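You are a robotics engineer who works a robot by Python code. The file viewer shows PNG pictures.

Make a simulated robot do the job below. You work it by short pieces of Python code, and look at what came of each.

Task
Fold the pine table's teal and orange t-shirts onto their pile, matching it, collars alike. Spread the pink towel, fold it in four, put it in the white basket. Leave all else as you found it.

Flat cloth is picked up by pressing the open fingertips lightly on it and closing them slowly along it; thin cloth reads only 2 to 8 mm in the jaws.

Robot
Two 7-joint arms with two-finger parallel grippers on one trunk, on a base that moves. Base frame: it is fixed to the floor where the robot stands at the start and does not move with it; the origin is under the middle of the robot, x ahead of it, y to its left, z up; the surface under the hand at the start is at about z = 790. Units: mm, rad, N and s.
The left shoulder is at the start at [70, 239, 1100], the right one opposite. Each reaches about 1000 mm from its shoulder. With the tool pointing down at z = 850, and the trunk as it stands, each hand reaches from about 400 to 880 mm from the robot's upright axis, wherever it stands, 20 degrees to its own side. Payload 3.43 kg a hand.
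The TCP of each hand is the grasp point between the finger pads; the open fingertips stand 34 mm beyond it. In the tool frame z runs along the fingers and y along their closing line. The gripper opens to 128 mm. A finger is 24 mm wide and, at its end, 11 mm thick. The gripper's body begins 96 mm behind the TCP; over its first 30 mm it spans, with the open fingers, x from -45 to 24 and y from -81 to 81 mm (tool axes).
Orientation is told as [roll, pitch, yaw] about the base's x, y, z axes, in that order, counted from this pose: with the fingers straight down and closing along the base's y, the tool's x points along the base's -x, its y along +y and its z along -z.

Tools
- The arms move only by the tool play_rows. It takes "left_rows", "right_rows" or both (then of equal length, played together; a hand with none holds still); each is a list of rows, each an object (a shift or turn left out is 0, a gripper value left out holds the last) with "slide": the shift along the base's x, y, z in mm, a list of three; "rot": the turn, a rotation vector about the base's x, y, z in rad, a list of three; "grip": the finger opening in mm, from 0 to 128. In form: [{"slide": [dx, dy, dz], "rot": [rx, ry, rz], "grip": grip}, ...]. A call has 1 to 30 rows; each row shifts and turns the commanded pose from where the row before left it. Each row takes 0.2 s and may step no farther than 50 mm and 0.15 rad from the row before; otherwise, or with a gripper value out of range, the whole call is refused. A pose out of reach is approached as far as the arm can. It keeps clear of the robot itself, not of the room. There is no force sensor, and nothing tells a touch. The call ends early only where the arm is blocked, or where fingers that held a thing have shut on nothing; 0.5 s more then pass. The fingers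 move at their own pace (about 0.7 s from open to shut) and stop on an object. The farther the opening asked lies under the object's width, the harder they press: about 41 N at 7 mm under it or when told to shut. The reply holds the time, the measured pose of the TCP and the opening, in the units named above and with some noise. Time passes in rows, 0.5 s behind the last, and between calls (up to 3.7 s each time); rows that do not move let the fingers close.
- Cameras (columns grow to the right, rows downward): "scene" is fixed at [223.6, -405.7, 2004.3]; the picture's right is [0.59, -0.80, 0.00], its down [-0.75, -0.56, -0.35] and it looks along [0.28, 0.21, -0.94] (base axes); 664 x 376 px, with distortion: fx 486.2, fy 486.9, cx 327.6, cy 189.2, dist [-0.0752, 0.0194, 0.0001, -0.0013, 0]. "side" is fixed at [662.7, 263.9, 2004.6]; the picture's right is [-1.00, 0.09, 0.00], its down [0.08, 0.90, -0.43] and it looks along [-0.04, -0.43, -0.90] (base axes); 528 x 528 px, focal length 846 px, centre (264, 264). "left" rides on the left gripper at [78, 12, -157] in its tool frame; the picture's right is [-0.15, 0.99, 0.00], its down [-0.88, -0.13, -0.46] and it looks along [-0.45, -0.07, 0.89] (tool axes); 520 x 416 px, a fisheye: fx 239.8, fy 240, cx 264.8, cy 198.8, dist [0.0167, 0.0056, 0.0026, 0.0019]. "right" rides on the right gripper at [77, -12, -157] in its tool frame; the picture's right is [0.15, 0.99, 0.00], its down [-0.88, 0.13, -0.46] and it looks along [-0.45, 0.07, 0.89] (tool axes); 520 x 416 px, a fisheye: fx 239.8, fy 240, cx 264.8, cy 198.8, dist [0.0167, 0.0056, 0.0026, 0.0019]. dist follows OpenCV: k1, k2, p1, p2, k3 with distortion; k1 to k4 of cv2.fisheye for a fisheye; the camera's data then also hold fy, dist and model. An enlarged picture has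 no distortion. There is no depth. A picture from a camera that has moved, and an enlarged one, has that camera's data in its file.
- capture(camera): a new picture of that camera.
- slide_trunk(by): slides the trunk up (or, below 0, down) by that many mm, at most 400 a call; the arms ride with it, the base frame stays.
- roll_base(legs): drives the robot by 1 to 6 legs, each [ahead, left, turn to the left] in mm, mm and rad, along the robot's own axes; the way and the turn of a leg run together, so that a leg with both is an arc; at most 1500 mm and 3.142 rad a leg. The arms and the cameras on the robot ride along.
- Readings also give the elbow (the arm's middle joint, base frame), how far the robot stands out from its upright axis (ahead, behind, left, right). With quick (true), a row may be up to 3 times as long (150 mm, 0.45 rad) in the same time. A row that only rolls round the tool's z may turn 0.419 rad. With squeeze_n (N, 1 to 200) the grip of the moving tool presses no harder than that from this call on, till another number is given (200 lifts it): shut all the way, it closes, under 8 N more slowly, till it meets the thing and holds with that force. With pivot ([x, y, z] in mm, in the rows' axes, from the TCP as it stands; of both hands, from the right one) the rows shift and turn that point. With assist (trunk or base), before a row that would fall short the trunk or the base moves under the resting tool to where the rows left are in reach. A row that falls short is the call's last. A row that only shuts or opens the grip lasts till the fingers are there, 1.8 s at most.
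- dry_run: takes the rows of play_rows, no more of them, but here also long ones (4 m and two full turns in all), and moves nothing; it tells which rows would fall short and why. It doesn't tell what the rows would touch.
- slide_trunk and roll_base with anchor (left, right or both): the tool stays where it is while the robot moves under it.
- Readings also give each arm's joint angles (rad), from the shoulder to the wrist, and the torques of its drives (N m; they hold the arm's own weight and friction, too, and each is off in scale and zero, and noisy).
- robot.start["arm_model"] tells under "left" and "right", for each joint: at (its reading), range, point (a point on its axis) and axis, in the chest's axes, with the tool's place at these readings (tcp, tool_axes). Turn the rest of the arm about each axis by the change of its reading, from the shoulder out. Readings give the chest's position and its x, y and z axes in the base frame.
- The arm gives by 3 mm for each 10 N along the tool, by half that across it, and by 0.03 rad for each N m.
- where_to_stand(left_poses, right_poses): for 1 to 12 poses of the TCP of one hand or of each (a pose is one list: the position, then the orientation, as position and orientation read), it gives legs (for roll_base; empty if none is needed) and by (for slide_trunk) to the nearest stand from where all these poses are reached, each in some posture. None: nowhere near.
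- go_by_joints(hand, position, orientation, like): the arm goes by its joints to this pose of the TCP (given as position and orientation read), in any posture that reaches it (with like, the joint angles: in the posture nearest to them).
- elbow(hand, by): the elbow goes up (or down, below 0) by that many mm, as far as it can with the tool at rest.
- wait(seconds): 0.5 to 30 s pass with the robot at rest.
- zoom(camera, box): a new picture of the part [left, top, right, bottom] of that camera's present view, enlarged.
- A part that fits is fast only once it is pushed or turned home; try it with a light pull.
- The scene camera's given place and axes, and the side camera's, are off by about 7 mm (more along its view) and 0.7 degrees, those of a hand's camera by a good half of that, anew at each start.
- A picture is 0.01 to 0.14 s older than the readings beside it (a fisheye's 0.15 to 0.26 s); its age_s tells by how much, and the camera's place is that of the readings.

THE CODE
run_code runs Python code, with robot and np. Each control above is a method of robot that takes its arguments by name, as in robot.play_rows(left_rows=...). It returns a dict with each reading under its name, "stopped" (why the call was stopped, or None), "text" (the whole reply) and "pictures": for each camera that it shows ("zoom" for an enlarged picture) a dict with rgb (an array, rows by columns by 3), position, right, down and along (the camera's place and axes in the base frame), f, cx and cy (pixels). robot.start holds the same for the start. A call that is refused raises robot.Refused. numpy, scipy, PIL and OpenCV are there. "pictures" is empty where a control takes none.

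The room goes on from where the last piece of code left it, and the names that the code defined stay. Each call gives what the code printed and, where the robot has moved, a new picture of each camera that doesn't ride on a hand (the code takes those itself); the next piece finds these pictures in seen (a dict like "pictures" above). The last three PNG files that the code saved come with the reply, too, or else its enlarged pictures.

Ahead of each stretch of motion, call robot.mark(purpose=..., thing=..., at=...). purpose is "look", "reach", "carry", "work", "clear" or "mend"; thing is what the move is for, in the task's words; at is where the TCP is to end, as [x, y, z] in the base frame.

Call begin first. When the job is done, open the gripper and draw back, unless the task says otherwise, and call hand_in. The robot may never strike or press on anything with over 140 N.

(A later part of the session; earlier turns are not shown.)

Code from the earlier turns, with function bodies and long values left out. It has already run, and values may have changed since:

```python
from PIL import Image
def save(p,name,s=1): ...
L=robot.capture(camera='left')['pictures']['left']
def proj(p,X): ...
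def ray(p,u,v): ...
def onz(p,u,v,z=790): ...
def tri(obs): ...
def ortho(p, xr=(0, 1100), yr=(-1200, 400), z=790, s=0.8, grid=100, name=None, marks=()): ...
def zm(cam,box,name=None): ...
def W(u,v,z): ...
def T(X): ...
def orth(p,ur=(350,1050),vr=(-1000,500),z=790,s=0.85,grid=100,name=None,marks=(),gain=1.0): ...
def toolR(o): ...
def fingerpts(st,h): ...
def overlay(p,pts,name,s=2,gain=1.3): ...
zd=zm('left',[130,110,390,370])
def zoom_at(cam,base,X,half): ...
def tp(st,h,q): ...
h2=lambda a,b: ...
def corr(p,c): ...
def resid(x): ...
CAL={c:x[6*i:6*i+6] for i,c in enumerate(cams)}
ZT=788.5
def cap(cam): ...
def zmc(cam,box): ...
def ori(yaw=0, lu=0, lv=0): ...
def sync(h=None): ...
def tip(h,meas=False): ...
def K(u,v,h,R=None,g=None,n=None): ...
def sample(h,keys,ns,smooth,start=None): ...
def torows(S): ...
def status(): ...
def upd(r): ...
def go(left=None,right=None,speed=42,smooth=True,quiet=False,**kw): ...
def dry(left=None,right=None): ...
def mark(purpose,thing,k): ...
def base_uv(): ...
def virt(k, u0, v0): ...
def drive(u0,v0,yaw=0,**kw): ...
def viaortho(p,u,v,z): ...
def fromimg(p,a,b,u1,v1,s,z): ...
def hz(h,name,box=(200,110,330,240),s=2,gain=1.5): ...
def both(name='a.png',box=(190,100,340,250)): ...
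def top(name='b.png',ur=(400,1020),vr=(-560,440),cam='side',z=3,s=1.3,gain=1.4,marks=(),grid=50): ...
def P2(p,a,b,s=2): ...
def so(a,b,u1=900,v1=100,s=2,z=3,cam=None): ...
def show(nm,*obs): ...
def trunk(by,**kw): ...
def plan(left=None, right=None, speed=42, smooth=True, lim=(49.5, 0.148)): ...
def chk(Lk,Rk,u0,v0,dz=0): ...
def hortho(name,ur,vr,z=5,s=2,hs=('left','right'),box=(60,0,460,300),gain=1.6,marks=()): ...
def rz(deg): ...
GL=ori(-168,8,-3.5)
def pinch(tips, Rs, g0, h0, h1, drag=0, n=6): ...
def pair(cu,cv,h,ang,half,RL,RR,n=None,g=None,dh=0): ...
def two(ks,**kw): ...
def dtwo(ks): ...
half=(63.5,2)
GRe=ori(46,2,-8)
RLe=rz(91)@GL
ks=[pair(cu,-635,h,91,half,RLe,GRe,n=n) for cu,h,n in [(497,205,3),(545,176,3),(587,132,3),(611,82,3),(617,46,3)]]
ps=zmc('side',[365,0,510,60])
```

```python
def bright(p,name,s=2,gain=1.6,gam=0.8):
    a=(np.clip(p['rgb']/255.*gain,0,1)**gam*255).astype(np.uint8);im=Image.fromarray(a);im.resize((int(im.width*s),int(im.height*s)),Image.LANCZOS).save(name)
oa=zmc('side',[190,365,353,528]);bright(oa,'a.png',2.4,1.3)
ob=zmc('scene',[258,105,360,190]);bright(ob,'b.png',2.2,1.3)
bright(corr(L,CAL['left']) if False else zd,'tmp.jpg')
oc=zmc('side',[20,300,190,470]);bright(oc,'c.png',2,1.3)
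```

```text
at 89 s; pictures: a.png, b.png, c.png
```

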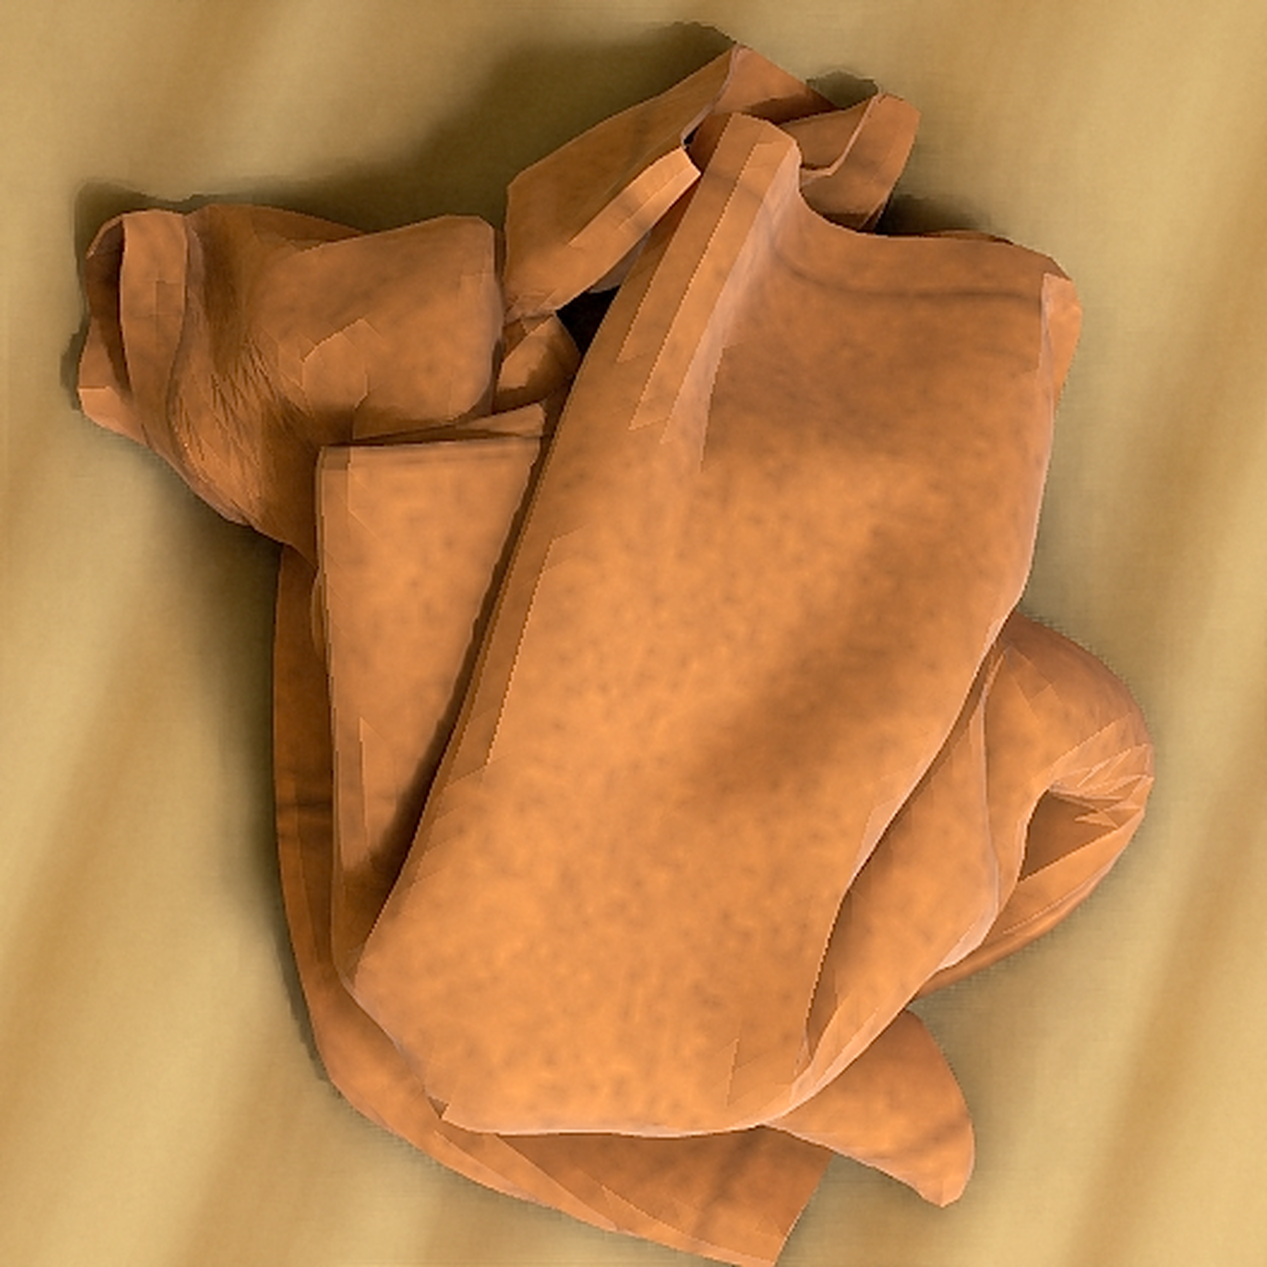

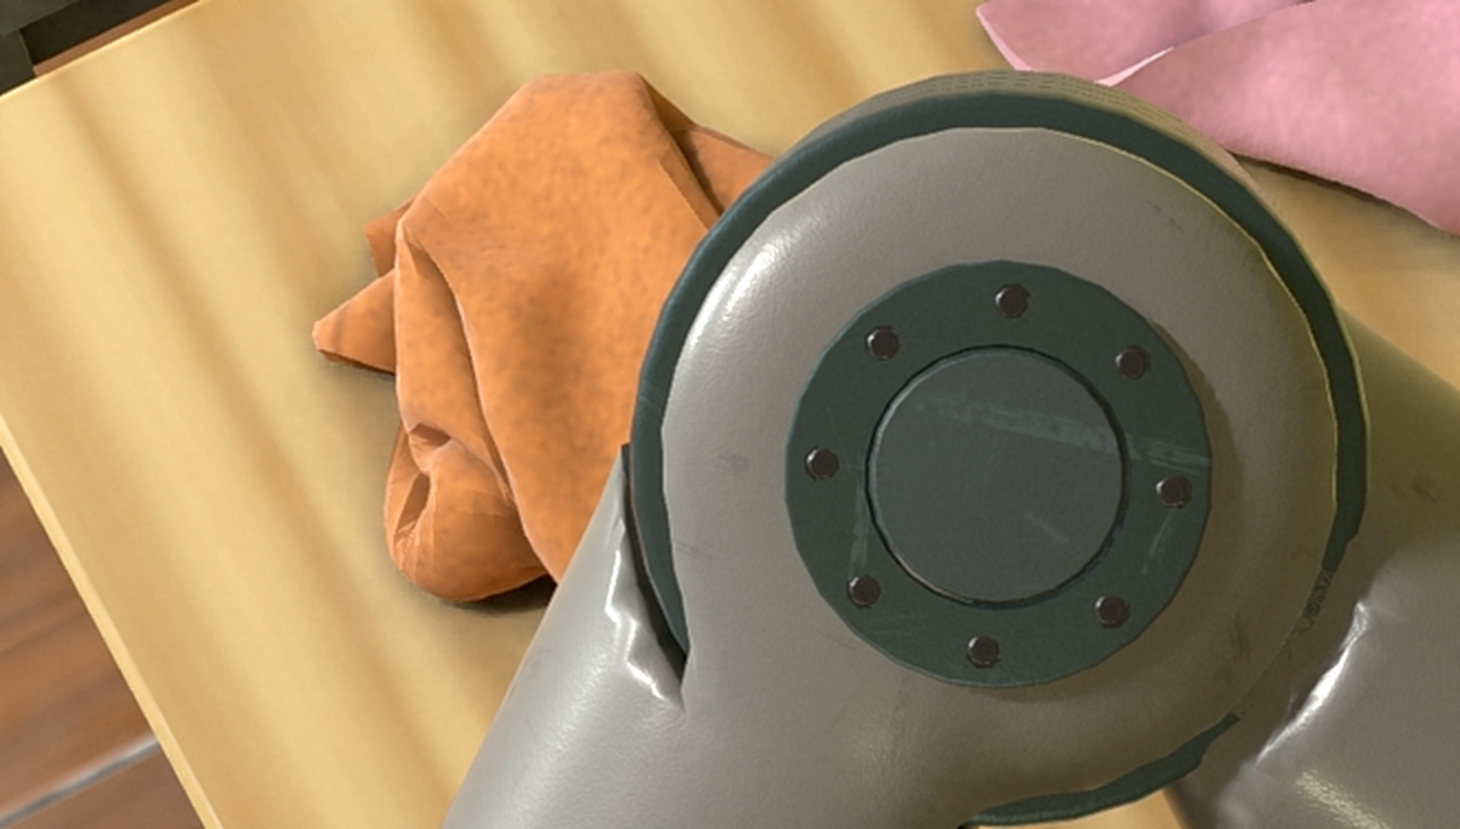

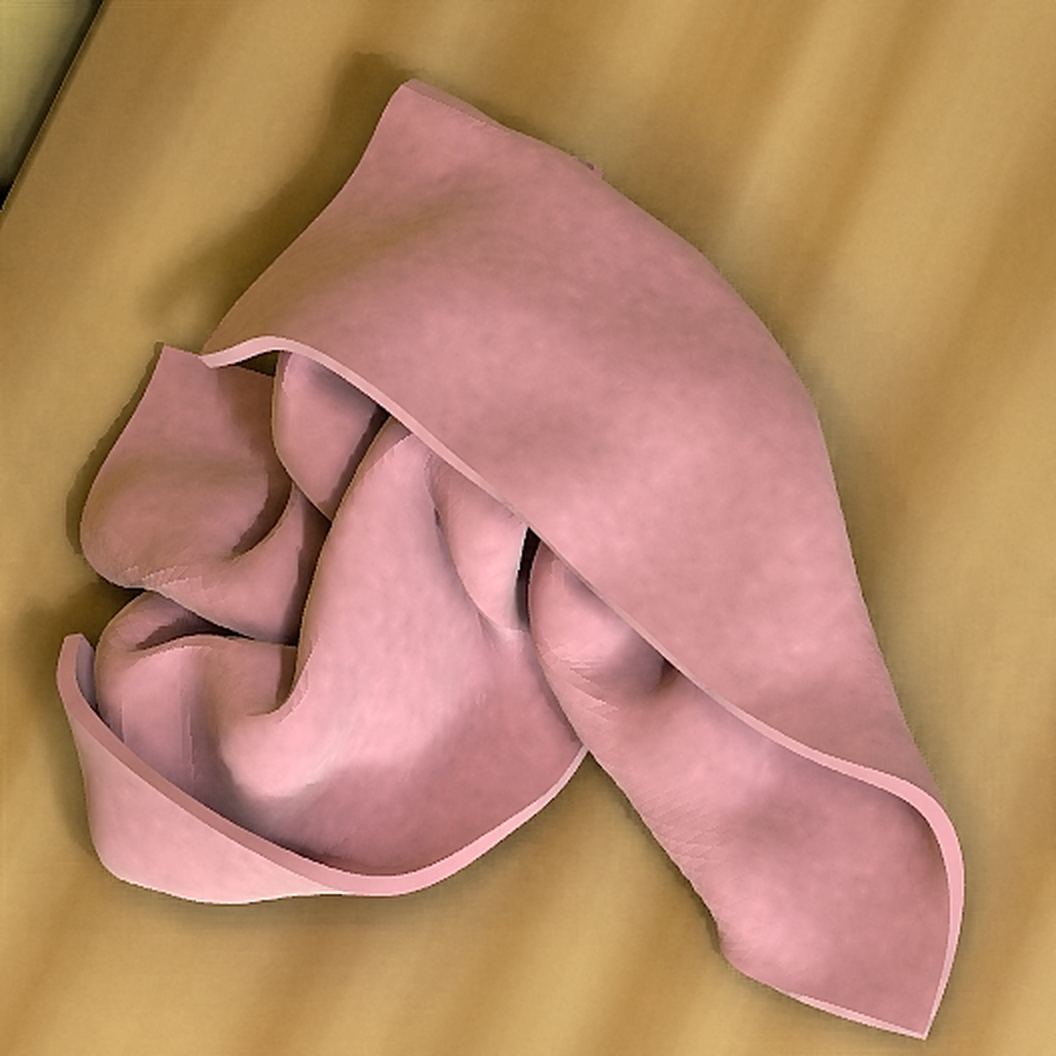

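```python
mark('reach','orange t-shirt',(620,80,200))
r=drive(110,-60)
L2=cap('left');R2=cap('right');save(L2,'a.png',2)
def zat(cam,X,rad):
    b=cap(cam);u,v=proj(b,X);d=np.linalg.norm(X-b['position']);k=b['f']*rad/d;h,w=b['rgb'].shape[:2]
    return zmc(cam,[max(0,u-k),max(0,v-k),min(w,u+k),min(h,v+k)])
ol=zat('left',W(590,230,ZT+30),150);bright(ol,'b.png',2.2,1.3)
orr=zat('right',W(590,230,ZT+30),150);bright(orr,'c.png',2.2,1.3)
```

```text
leg [-11.804 401.522   0.006] stopped None base (array([106.619, -63.116]), np.float64(0.12118104547926298))
left tip [607.1  73.4 200.4] cmd [607.1  73.4 200.4] rot err 0.0 grip 56.2 q [ 2.18  0.54 -2.12  2.1   1.94 -1.16  0.99] tau [20.9 -1.   6.6 -3.8 -0.6  0.6  0.3]
right tip [ 600.1 -294.8  199.8] cmd [ 600.1 -294.8  199.8] rot err 0.0 grip 56.2 q [ 1.81  0.87 -1.62  2.16 -1.38  1.59 -1.68] tau [19.1 -3.2  8.2 -2.   0.1 -0.1 -0. ]
at 91 s; pictures: scene, side, a.png, b.png, c.png
```

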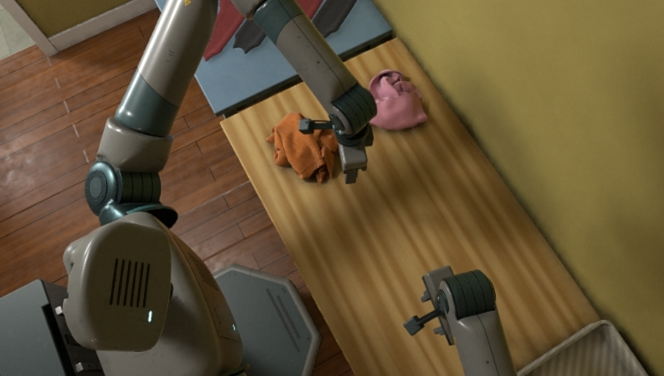

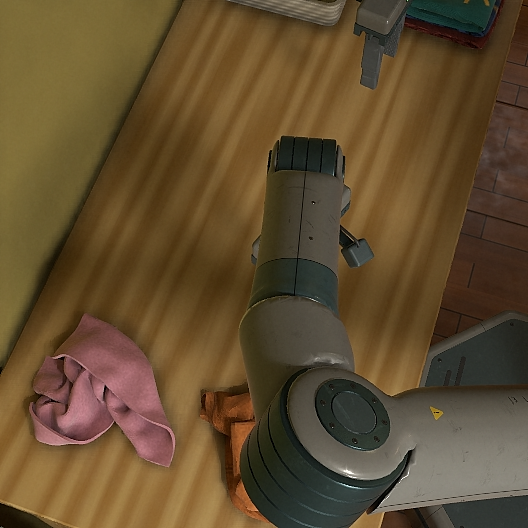

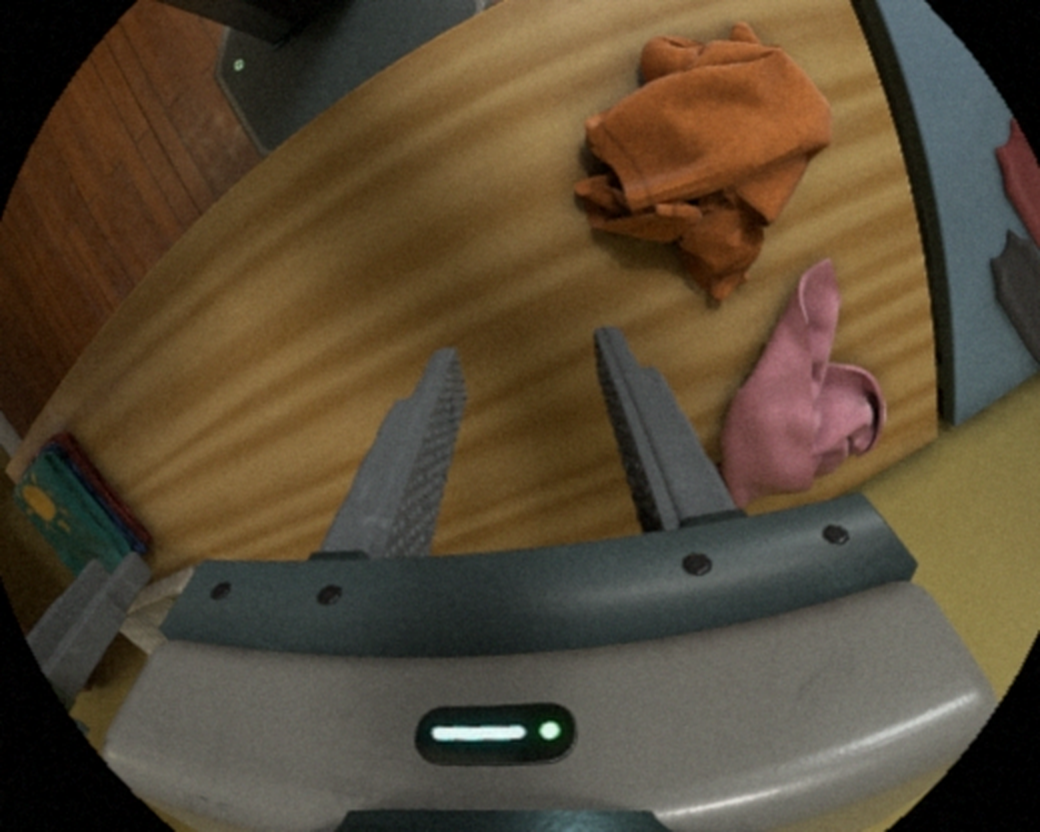

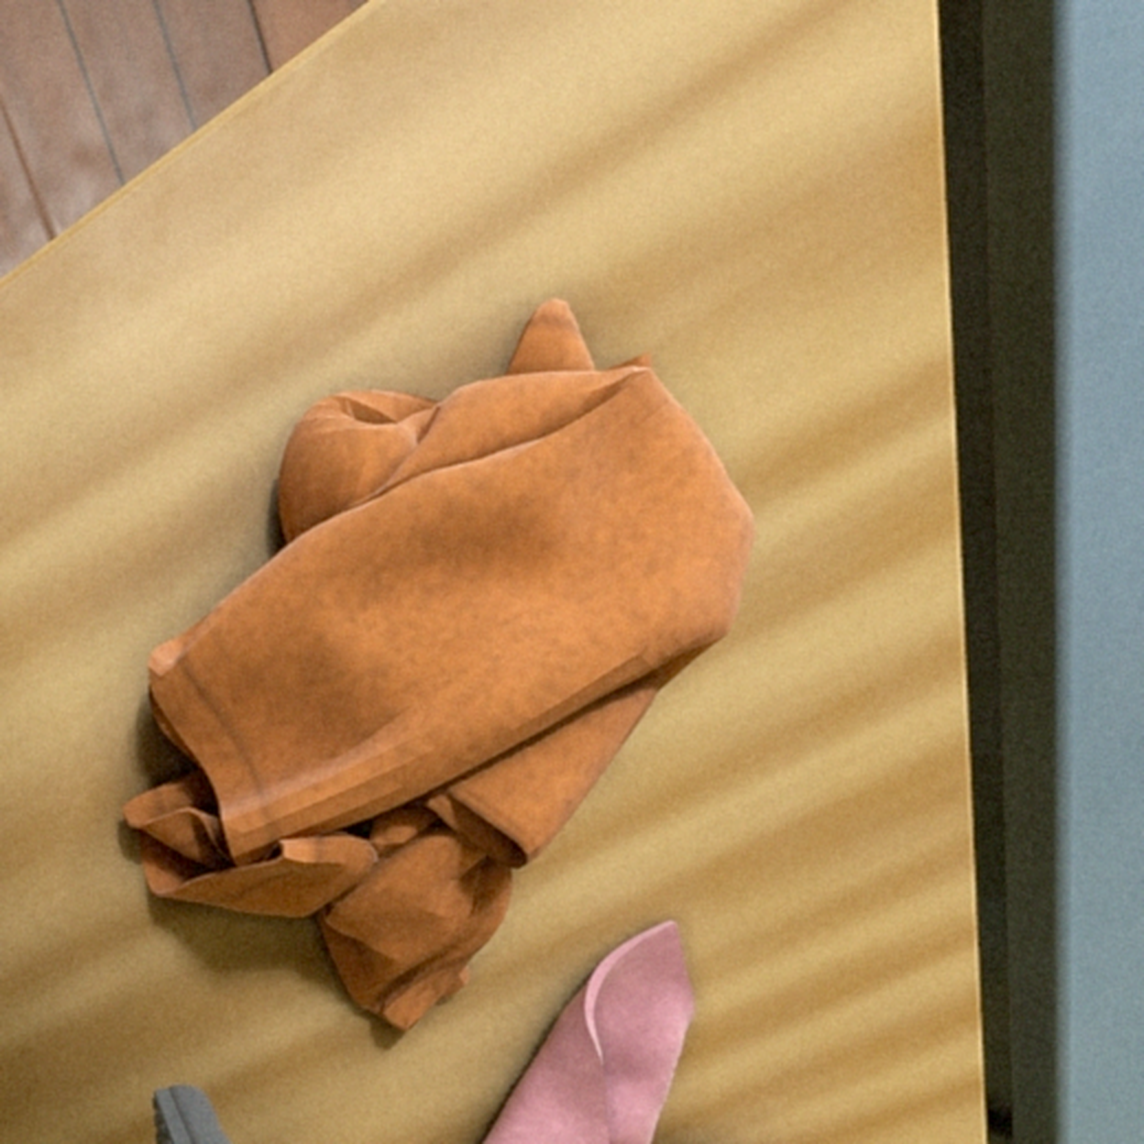

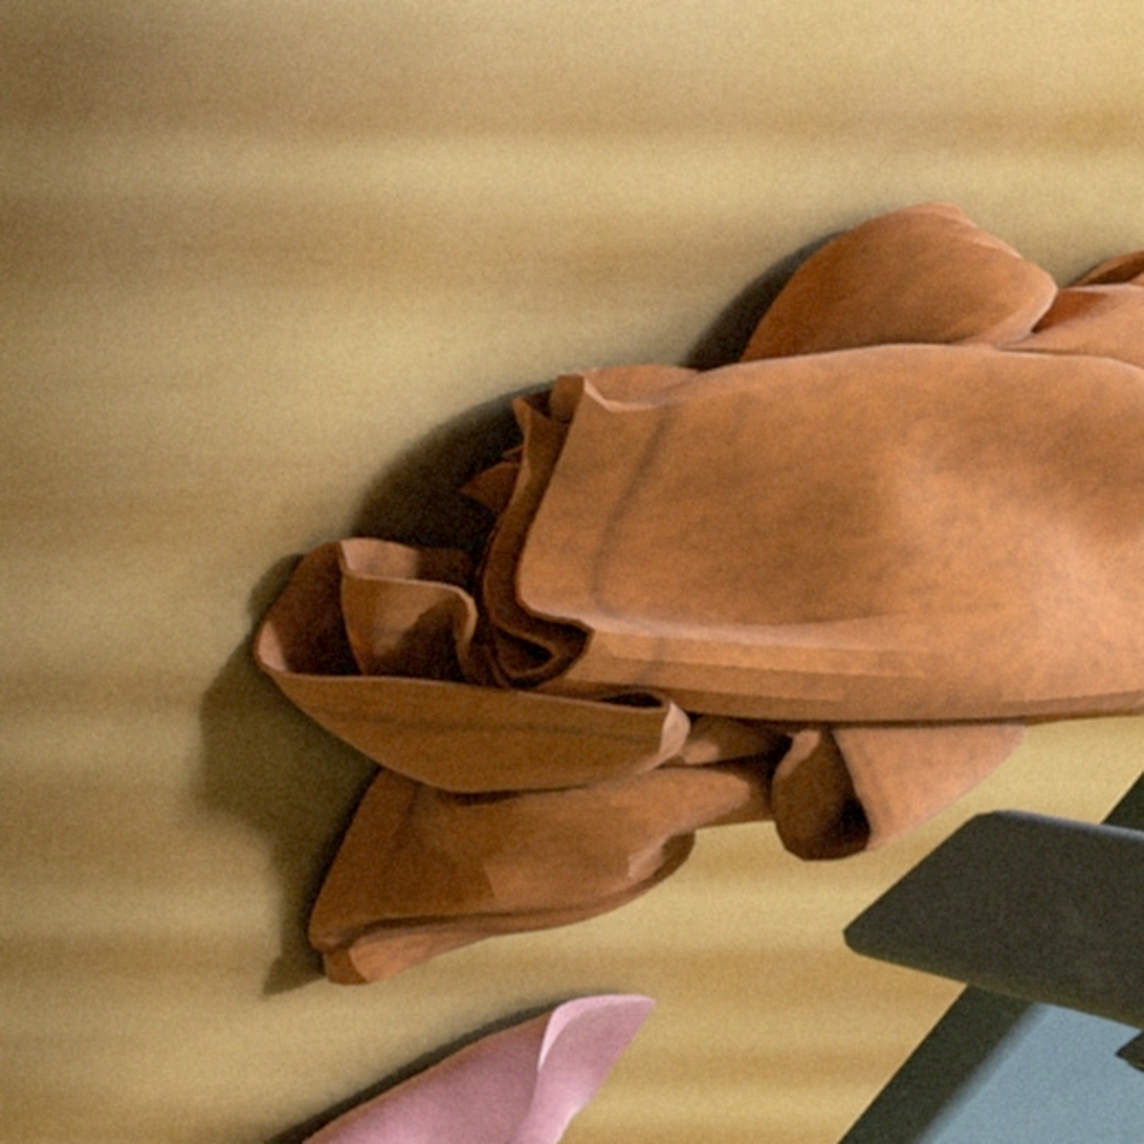

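```python
q1=show('corner',P2(ol,155,660,2.2),P2(orr,580,380,2.2),P2(oa,1070,280,2.4))
q2=show('ridge',P2(ol,225,840,2.2),P2(orr,592,630,2.2),P2(oa,745,118,2.4))
q3=show('tubeA',P2(ol,128,815,2.2),P2(orr,342,545,2.2),P2(oa,885,97,2.4))
q4=show('tubeB',P2(ol,280,848,2.2),P2(orr,668,705,2.2),P2(oa,685,152,2.4))
q5=show('tubeC',P2(ol,155,890,2.2),P2(orr,258,655,2.2),P2(oa,738,47,2.4))
q6=show('far',P2(ol,400,1030,2.2),P2(orr,335,980,2.2),P2(oa,120,215,2.4))
o1=zat('right',W(550,170,ZT+30),70);bright(o1,'a.png',2.2,1.7)
o2=zat('left',W(550,170,ZT+30),70);bright(o2,'b.png',2.2,1.5)
o3=zat('scene',W(580,190,ZT+30),100);bright(o3,'c.png',2.2,1.4)
```

```text
corner [526.4 164.1  22.2] [array([-0.7,  1.5]), array([-0.5,  3.4]), array([4.5, 3.1])]
ridge [587.8 161.6  53.4] [array([ 2.4, -1. ]), array([-7.7,  9.8]), array([12.6,  1.9])]
tubeA [568.7 136.6   9.6] [array([1.3, 0.8]), array([-3.2,  5.5]), array([9.1, 2.3])]
tubeB [598.9 175.   66. ] [array([2.9, 1.5]), array([-2.5, -0.5]), array([ 4.3, -0.8])]
tubeC [599.8 134.6   3.6] [array([0.9, 0.4]), array([-2.6,  4.4]), array([7.1, 2.3])]
far [702.6 205.5   9.9] [array([1. , 0.1]), array([-1. , -0.2]), array([ 1. , -0.5])]
at 91 s; pictures: a.png, b.png, c.png
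```

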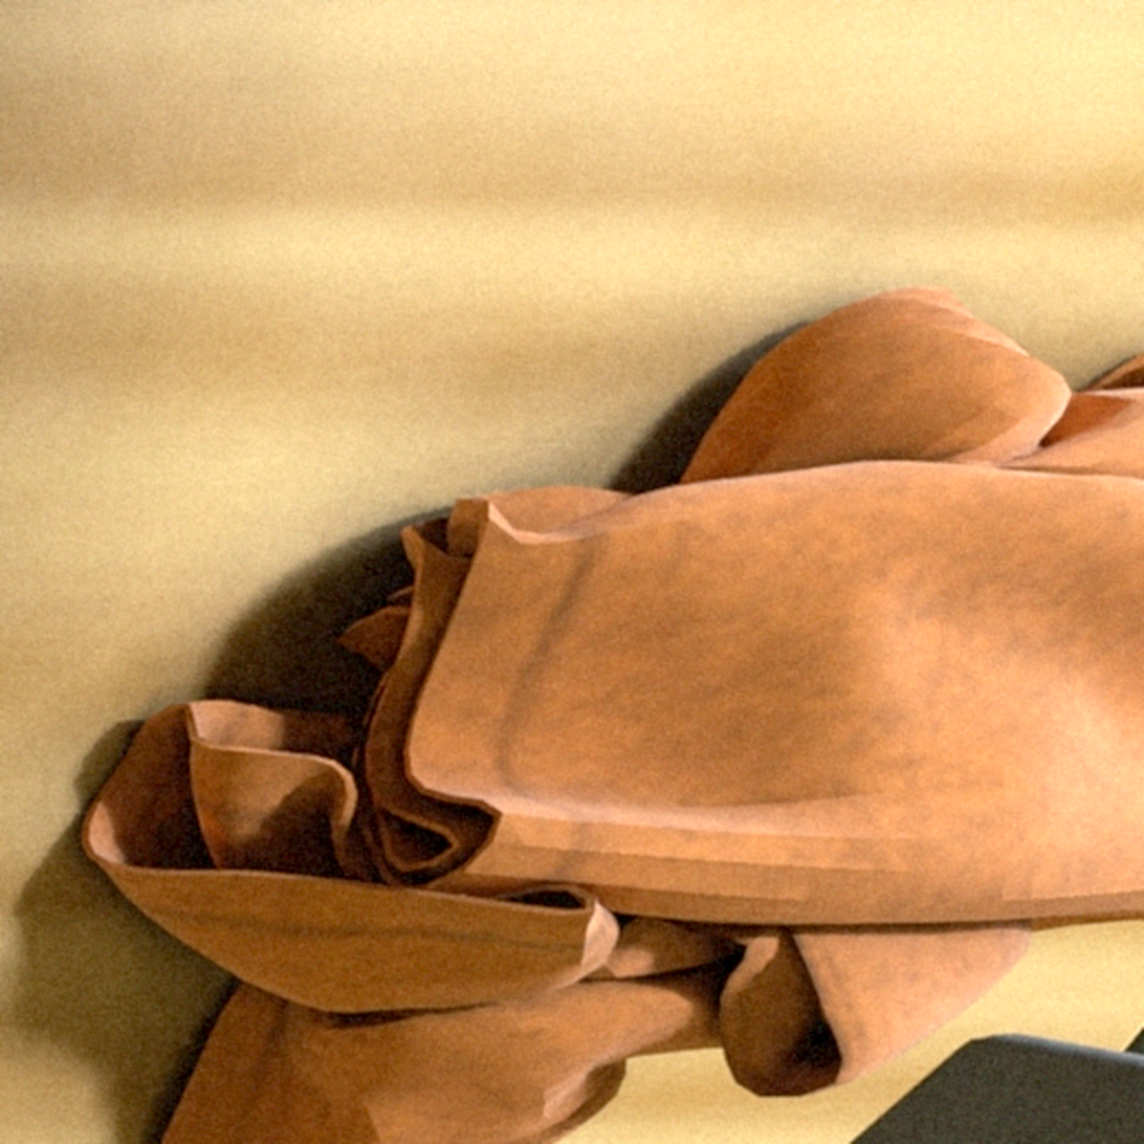

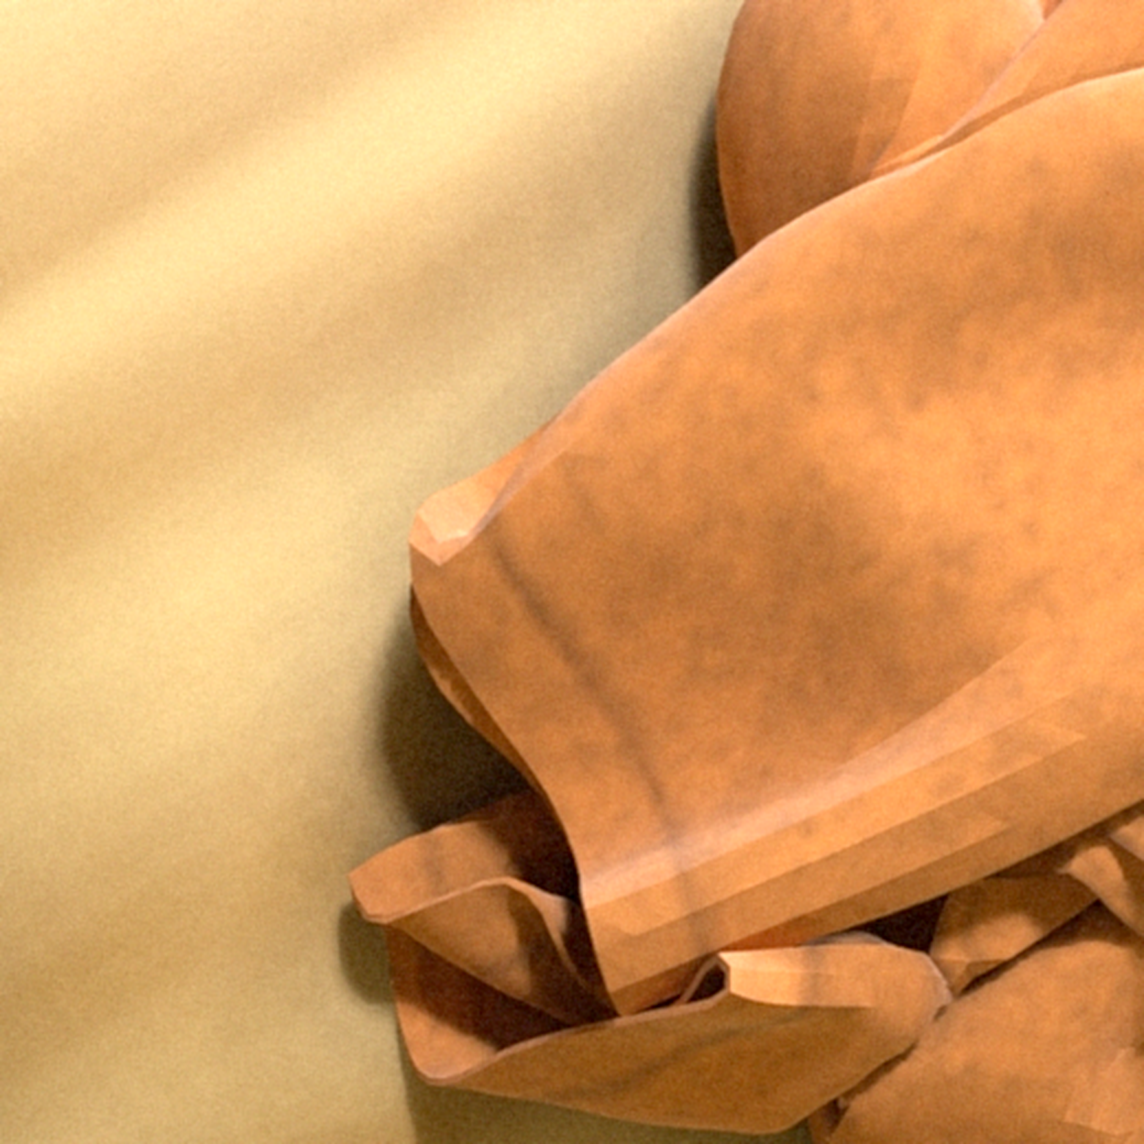

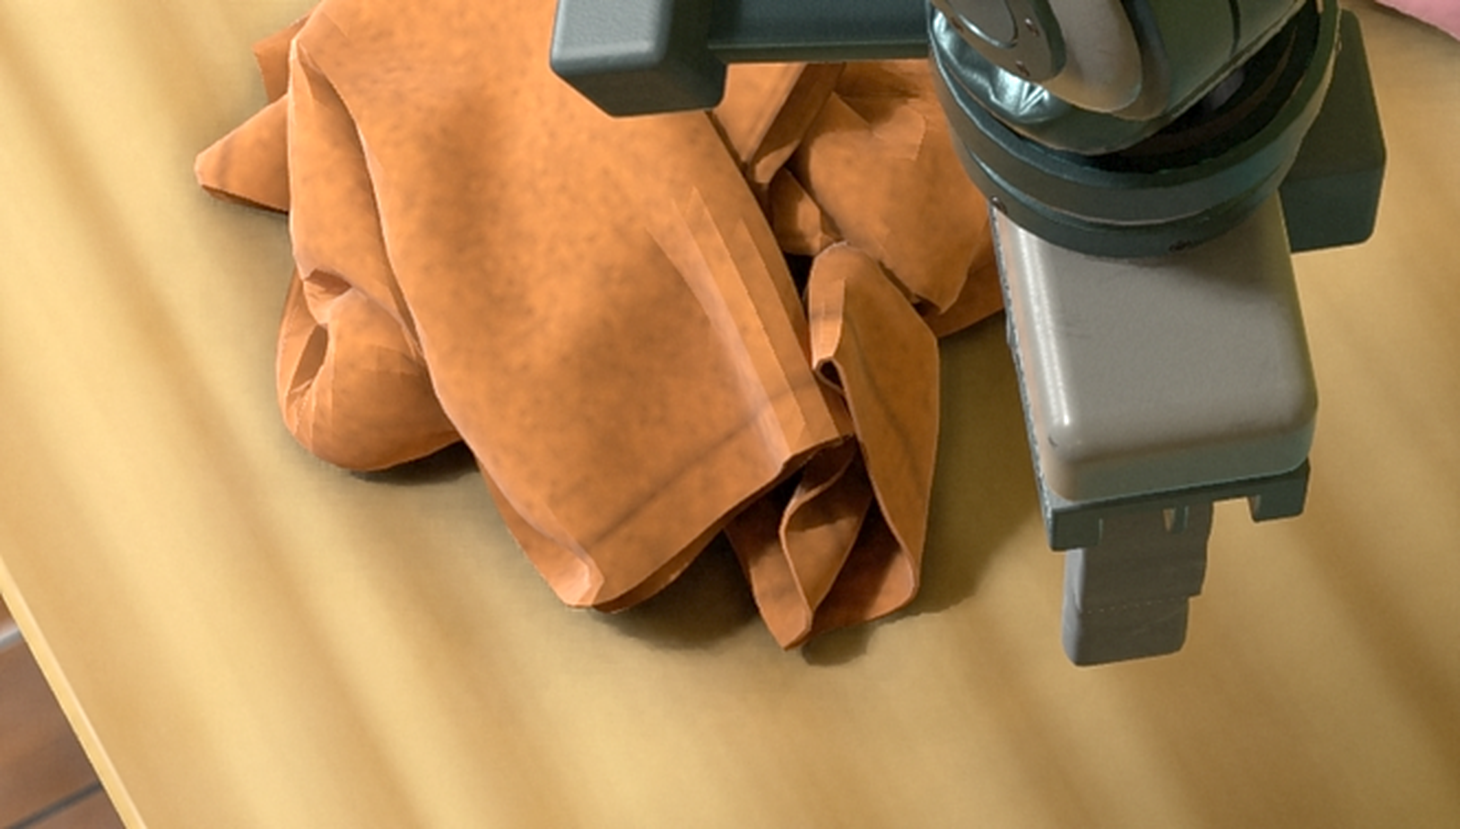

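```python
show('peak',P2(o1,490,505,2.2),P2(o2,440,562,2.2),P2(o3,597,585,2.2))
show('seam',P2(o1,455,502,2.2),P2(o2,415,512,2.2),P2(o3,572,604,2.2))
show('under',P2(o1,405,530,2.2),P2(o2,411,600,2.2),P2(o3,605,612,2.2))
show('mid',P2(o1,410,765,2.2),P2(o2,565,825,2.2),P2(o3,742,495,2.2))
show('ridge',P2(o1,498,812,2.2),P2(o2,585,905,2.2),P2(o3,786,458,2.2))
show('B',P2(o1,595,900,2.2),P2(o2,728,955,2.2),P2(o3,815,362,2.2))
show('B2',P2(o1,587,948,2.2),P2(o2,730,995,2.2),P2(o3,834,360,2.2))
show('Bback',P2(o2,935,955,2.2),P2(o3,838,244,2.2))
for yaw in (-90,-60):
    print(yaw);dry(None,[K(560,0,150,ori(yaw/2)),K(536,172,80,ori(yaw,-15)),K(536,172,15)])
    dry([K(600,180,150,ori(yaw)),K(600,180,45)],None)
```

```text
peak [529.1 167.5  21.8] [array([-1. , 10.7]), array([ 4. , -9.2]), array([-1.7,  7.8])]
seam [524.1 168.3  14.8] [array([4.6, 0.1]), array([ 8.5, -1. ]), array([1.3, 7.1])]
under [531.4 163.5  12.1] [array([1.3, 4.7]), array([  5.5, -10.1]), array([2.9, 6.4])]
mid [573.4 168.7  30.6] [array([ 4.7, -5.5]), array([6.8, 0.2]), array([4.7, 2.8])]
ridge [581.8 163.4  53.5] [array([ 3. , -1.2]), array([ 6. , -1.7]), array([2.5, 3.8])]
B [597.  177.1  66. ] [array([ 3.3, -2.8]), array([6.9, 1.3]), array([2. , 3.6])]
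B2 [602.4 174.1  70.8] [array([  6.2, -10.2]), array([6.9, 5.4]), array([5.3, 0.8])]
Bback [611.8 200.5  72. ] [array([4.9, 9.6]), array([-5.2,  3.6])]
-90
right hand would fall short: row 1, 2, 3 (row 1: the arm would meet the other arm; short by 24.0 mm and 0.052 rad; another posture of the arm reaches the last pose; with assist the robot looks for a place from which the rows are in reach)
every row is in reach
-60
right hand would fall short: row 1, 2, 3 (row 1: the arm would meet the other arm; short by 24.0 mm and 0.035 rad; another posture of the arm reaches the last pose; with assist the robot looks for a place from which the rows are in reach)
every row is in reach
at 91 s; pictures: scene, side
```

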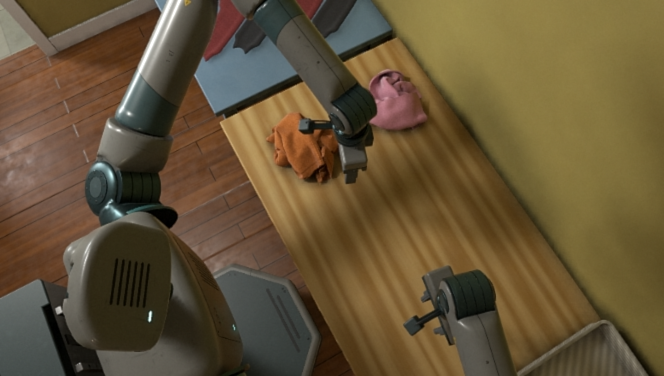

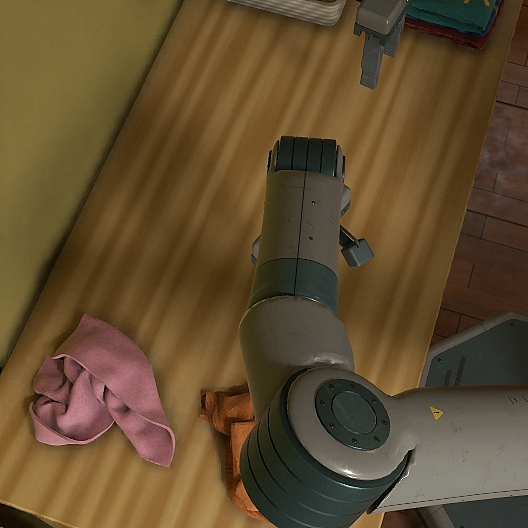

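```python
OR1=ori(-90,-22,-5);OL1=ori(-90,12,10)
Lk=[K(670,200,190,ori(-60,8,6),40),K(690,250,150,OL1,30),K(690,250,150)]
Rk=[K(560,-60,150,ori(-55,-10,-5),45),K(528,150,80,OR1,38),K(527,177,42,n=3)]
d=dry(Lk+[K(690,250,150),K(690,250,150),K(603,187,52)],Rk+[K(535,178,16),K(465,180,105),K(465,180,105)])
```

```text
every row is in reach
at 91 s; pictures: scene, side
```

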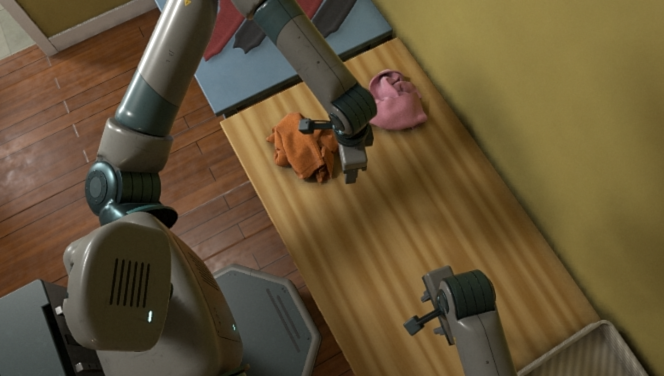

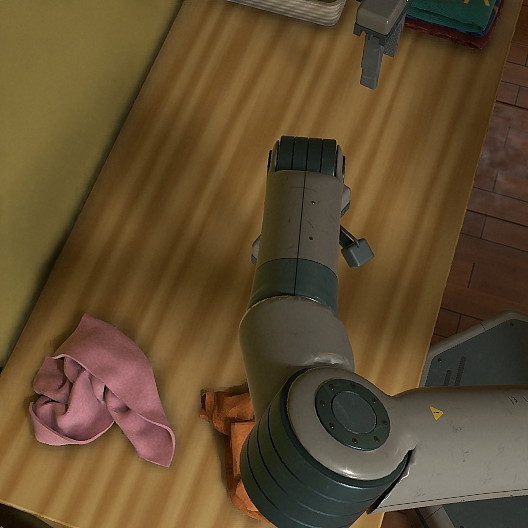

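```python
mark('reach','orange t-shirt',(533,178,16))
go(Lk,Rk)
both(box=(160,70,370,280))
o2=zat('left',W(570,170,ZT+30),90);bright(o2,'b.png',2,1.5)
```

```text
rows 15 t 95.6
left tip [690.2 252.6 149.8] cmd [690. 250. 150.] rot err 0.2 grip 29.9 q [ 1.88  0.87 -1.99  1.62  2.03 -1.44 -0.92] tau [22.2 -4.1  9.  -2.5 -0.3  0.8  0.4]
right tip [526.8 178.7  43. ] cmd [527. 177.  42.] rot err 0.3 grip 38.9 q [ 1.53 -0.31 -1.81  1.82 -2.04  1.51  0.62] tau [18.7 -0.2  8.2 -0.1 -0.4  0.2  0. ]
at 96 s; pictures: scene, side, a.png, b.png
```

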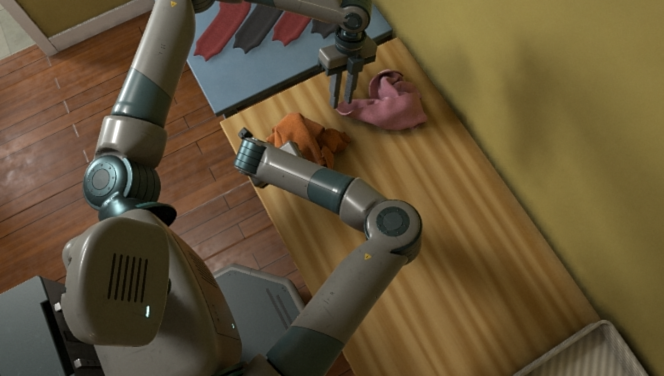

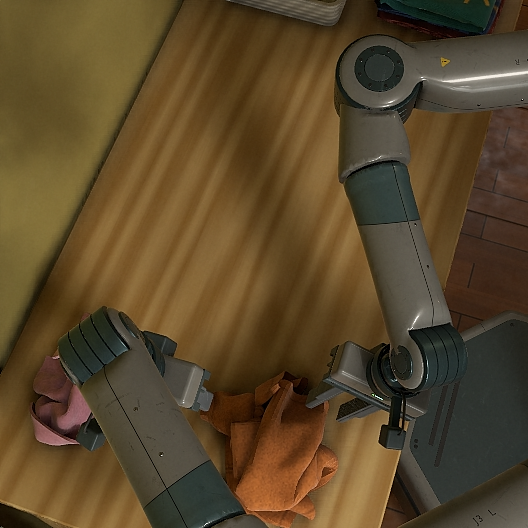

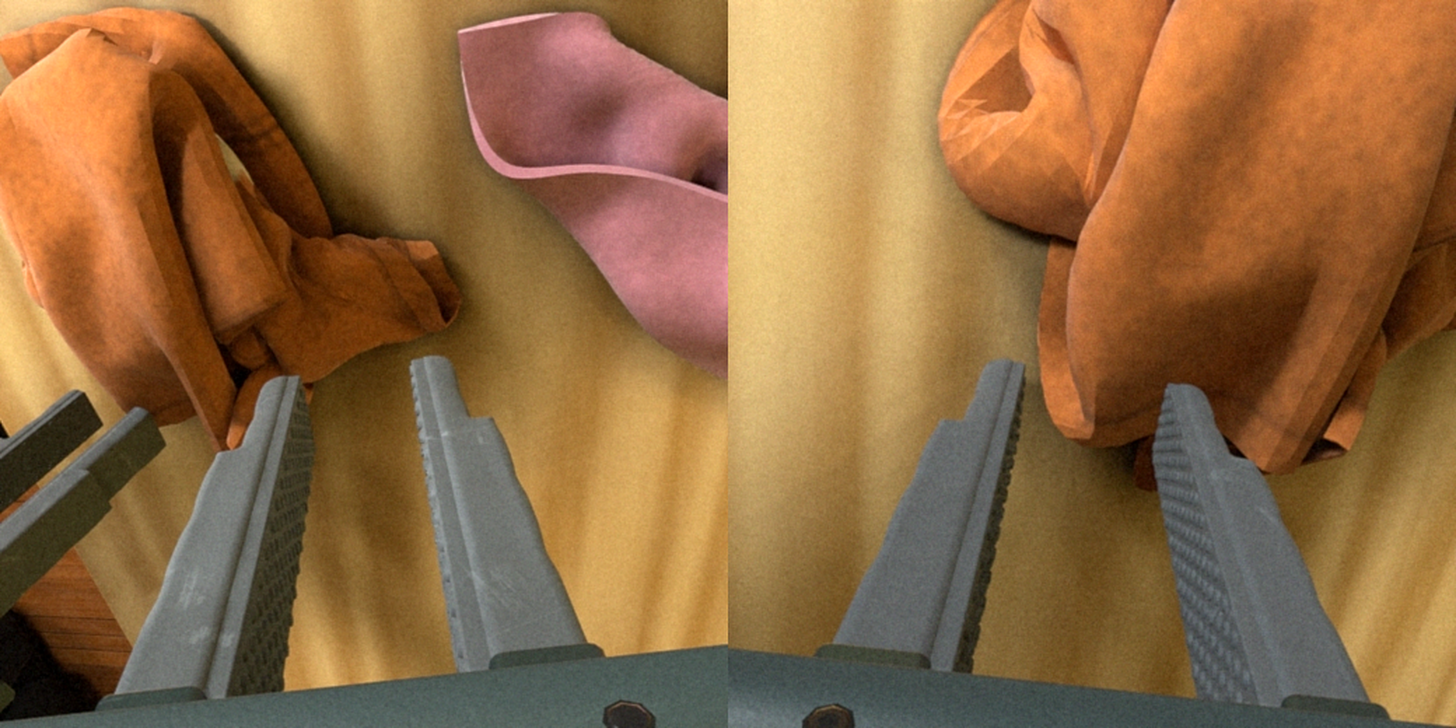

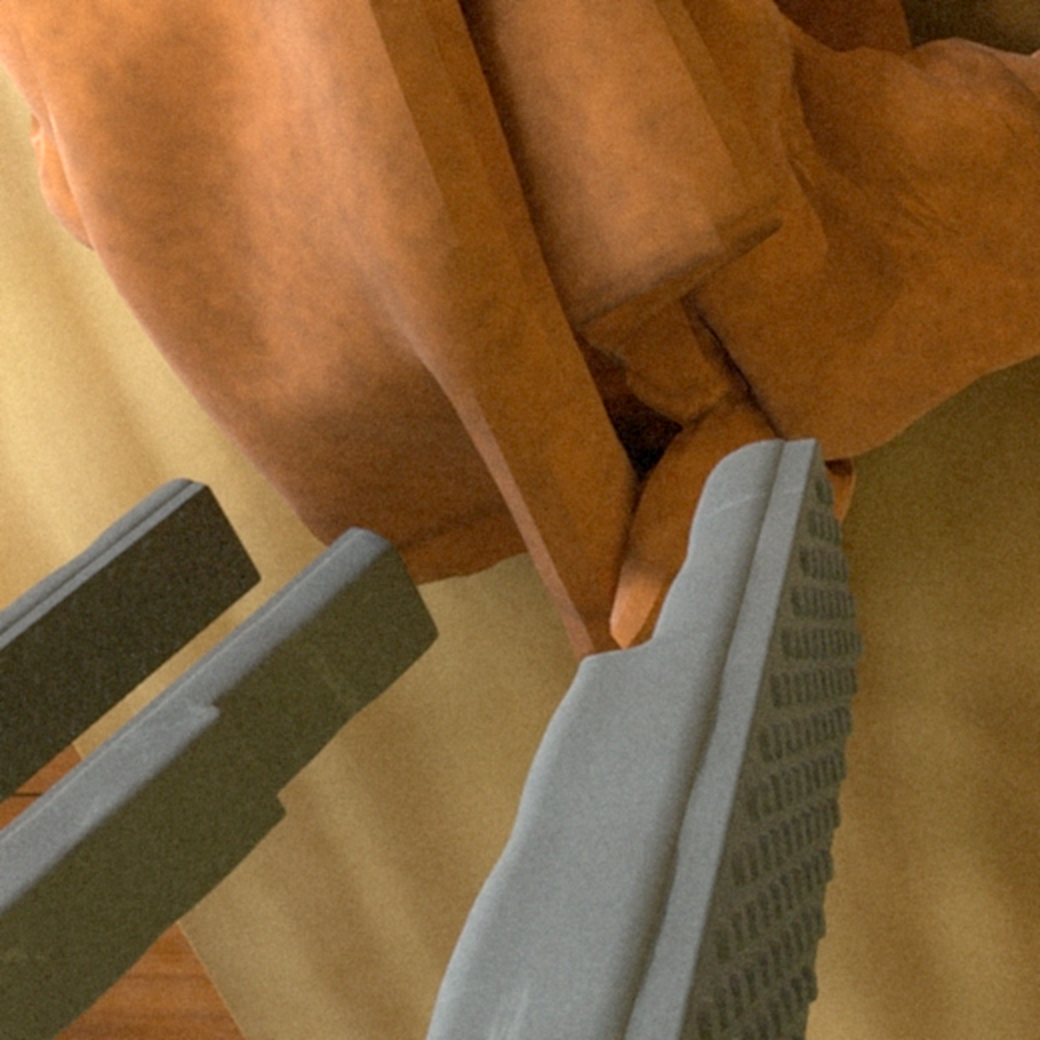

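```python
go(None,[K(535,179,15,n=3)])
hz('right','b.png',(190,100,340,250),1.6)
go(None,[K(537,179,14,g=14,n=4),K(538,179,14,g=0,n=2)],smooth=False)
hz('right','a.png',(190,100,340,250),1.6)
o2=zat('left',W(550,170,ZT+30),70);bright(o2,'c.png',1.6,1.5)
```

```text
rows 3 t 96.8
left tip [690.4 252.  149.5] cmd [690. 250. 150.] rot err 0.2 grip 29.9 q [ 1.88  0.87 -1.98  1.62  2.03 -1.44 -0.92] tau [22.2 -3.1  9.3 -3.4 -0.4  0.6  0.3]
right tip [534.4 180.4  16.2] cmd [535. 179.  15.] rot err 0.3 grip 38.9 q [ 1.51 -0.32 -1.86  1.78 -2.07  1.47  0.62] tau [18.2 -0.9  8.1 -0.5 -0.4  0.  -0. ]
rows 7 t 99.7
left tip [690.3 252.1 149.4] cmd [690. 250. 150.] rot err 0.2 grip 29.9 q [ 1.88  0.87 -1.98  1.62  2.03 -1.44 -0.92] tau [21.8 -3.3  8.6 -2.2 -0.2  0.6  0.2]
right tip [538.4 180.3  14.9] cmd [538. 179.  14.] rot err 0.1 grip 3.6 q [ 1.5  -0.31 -1.86  1.78 -2.07  1.46  0.61] tau [18.  -1.1  7.8 -0.3 -0.2  0.  -0.1]
at 100 s; pictures: scene, side, b.png, a.png, c.png
```

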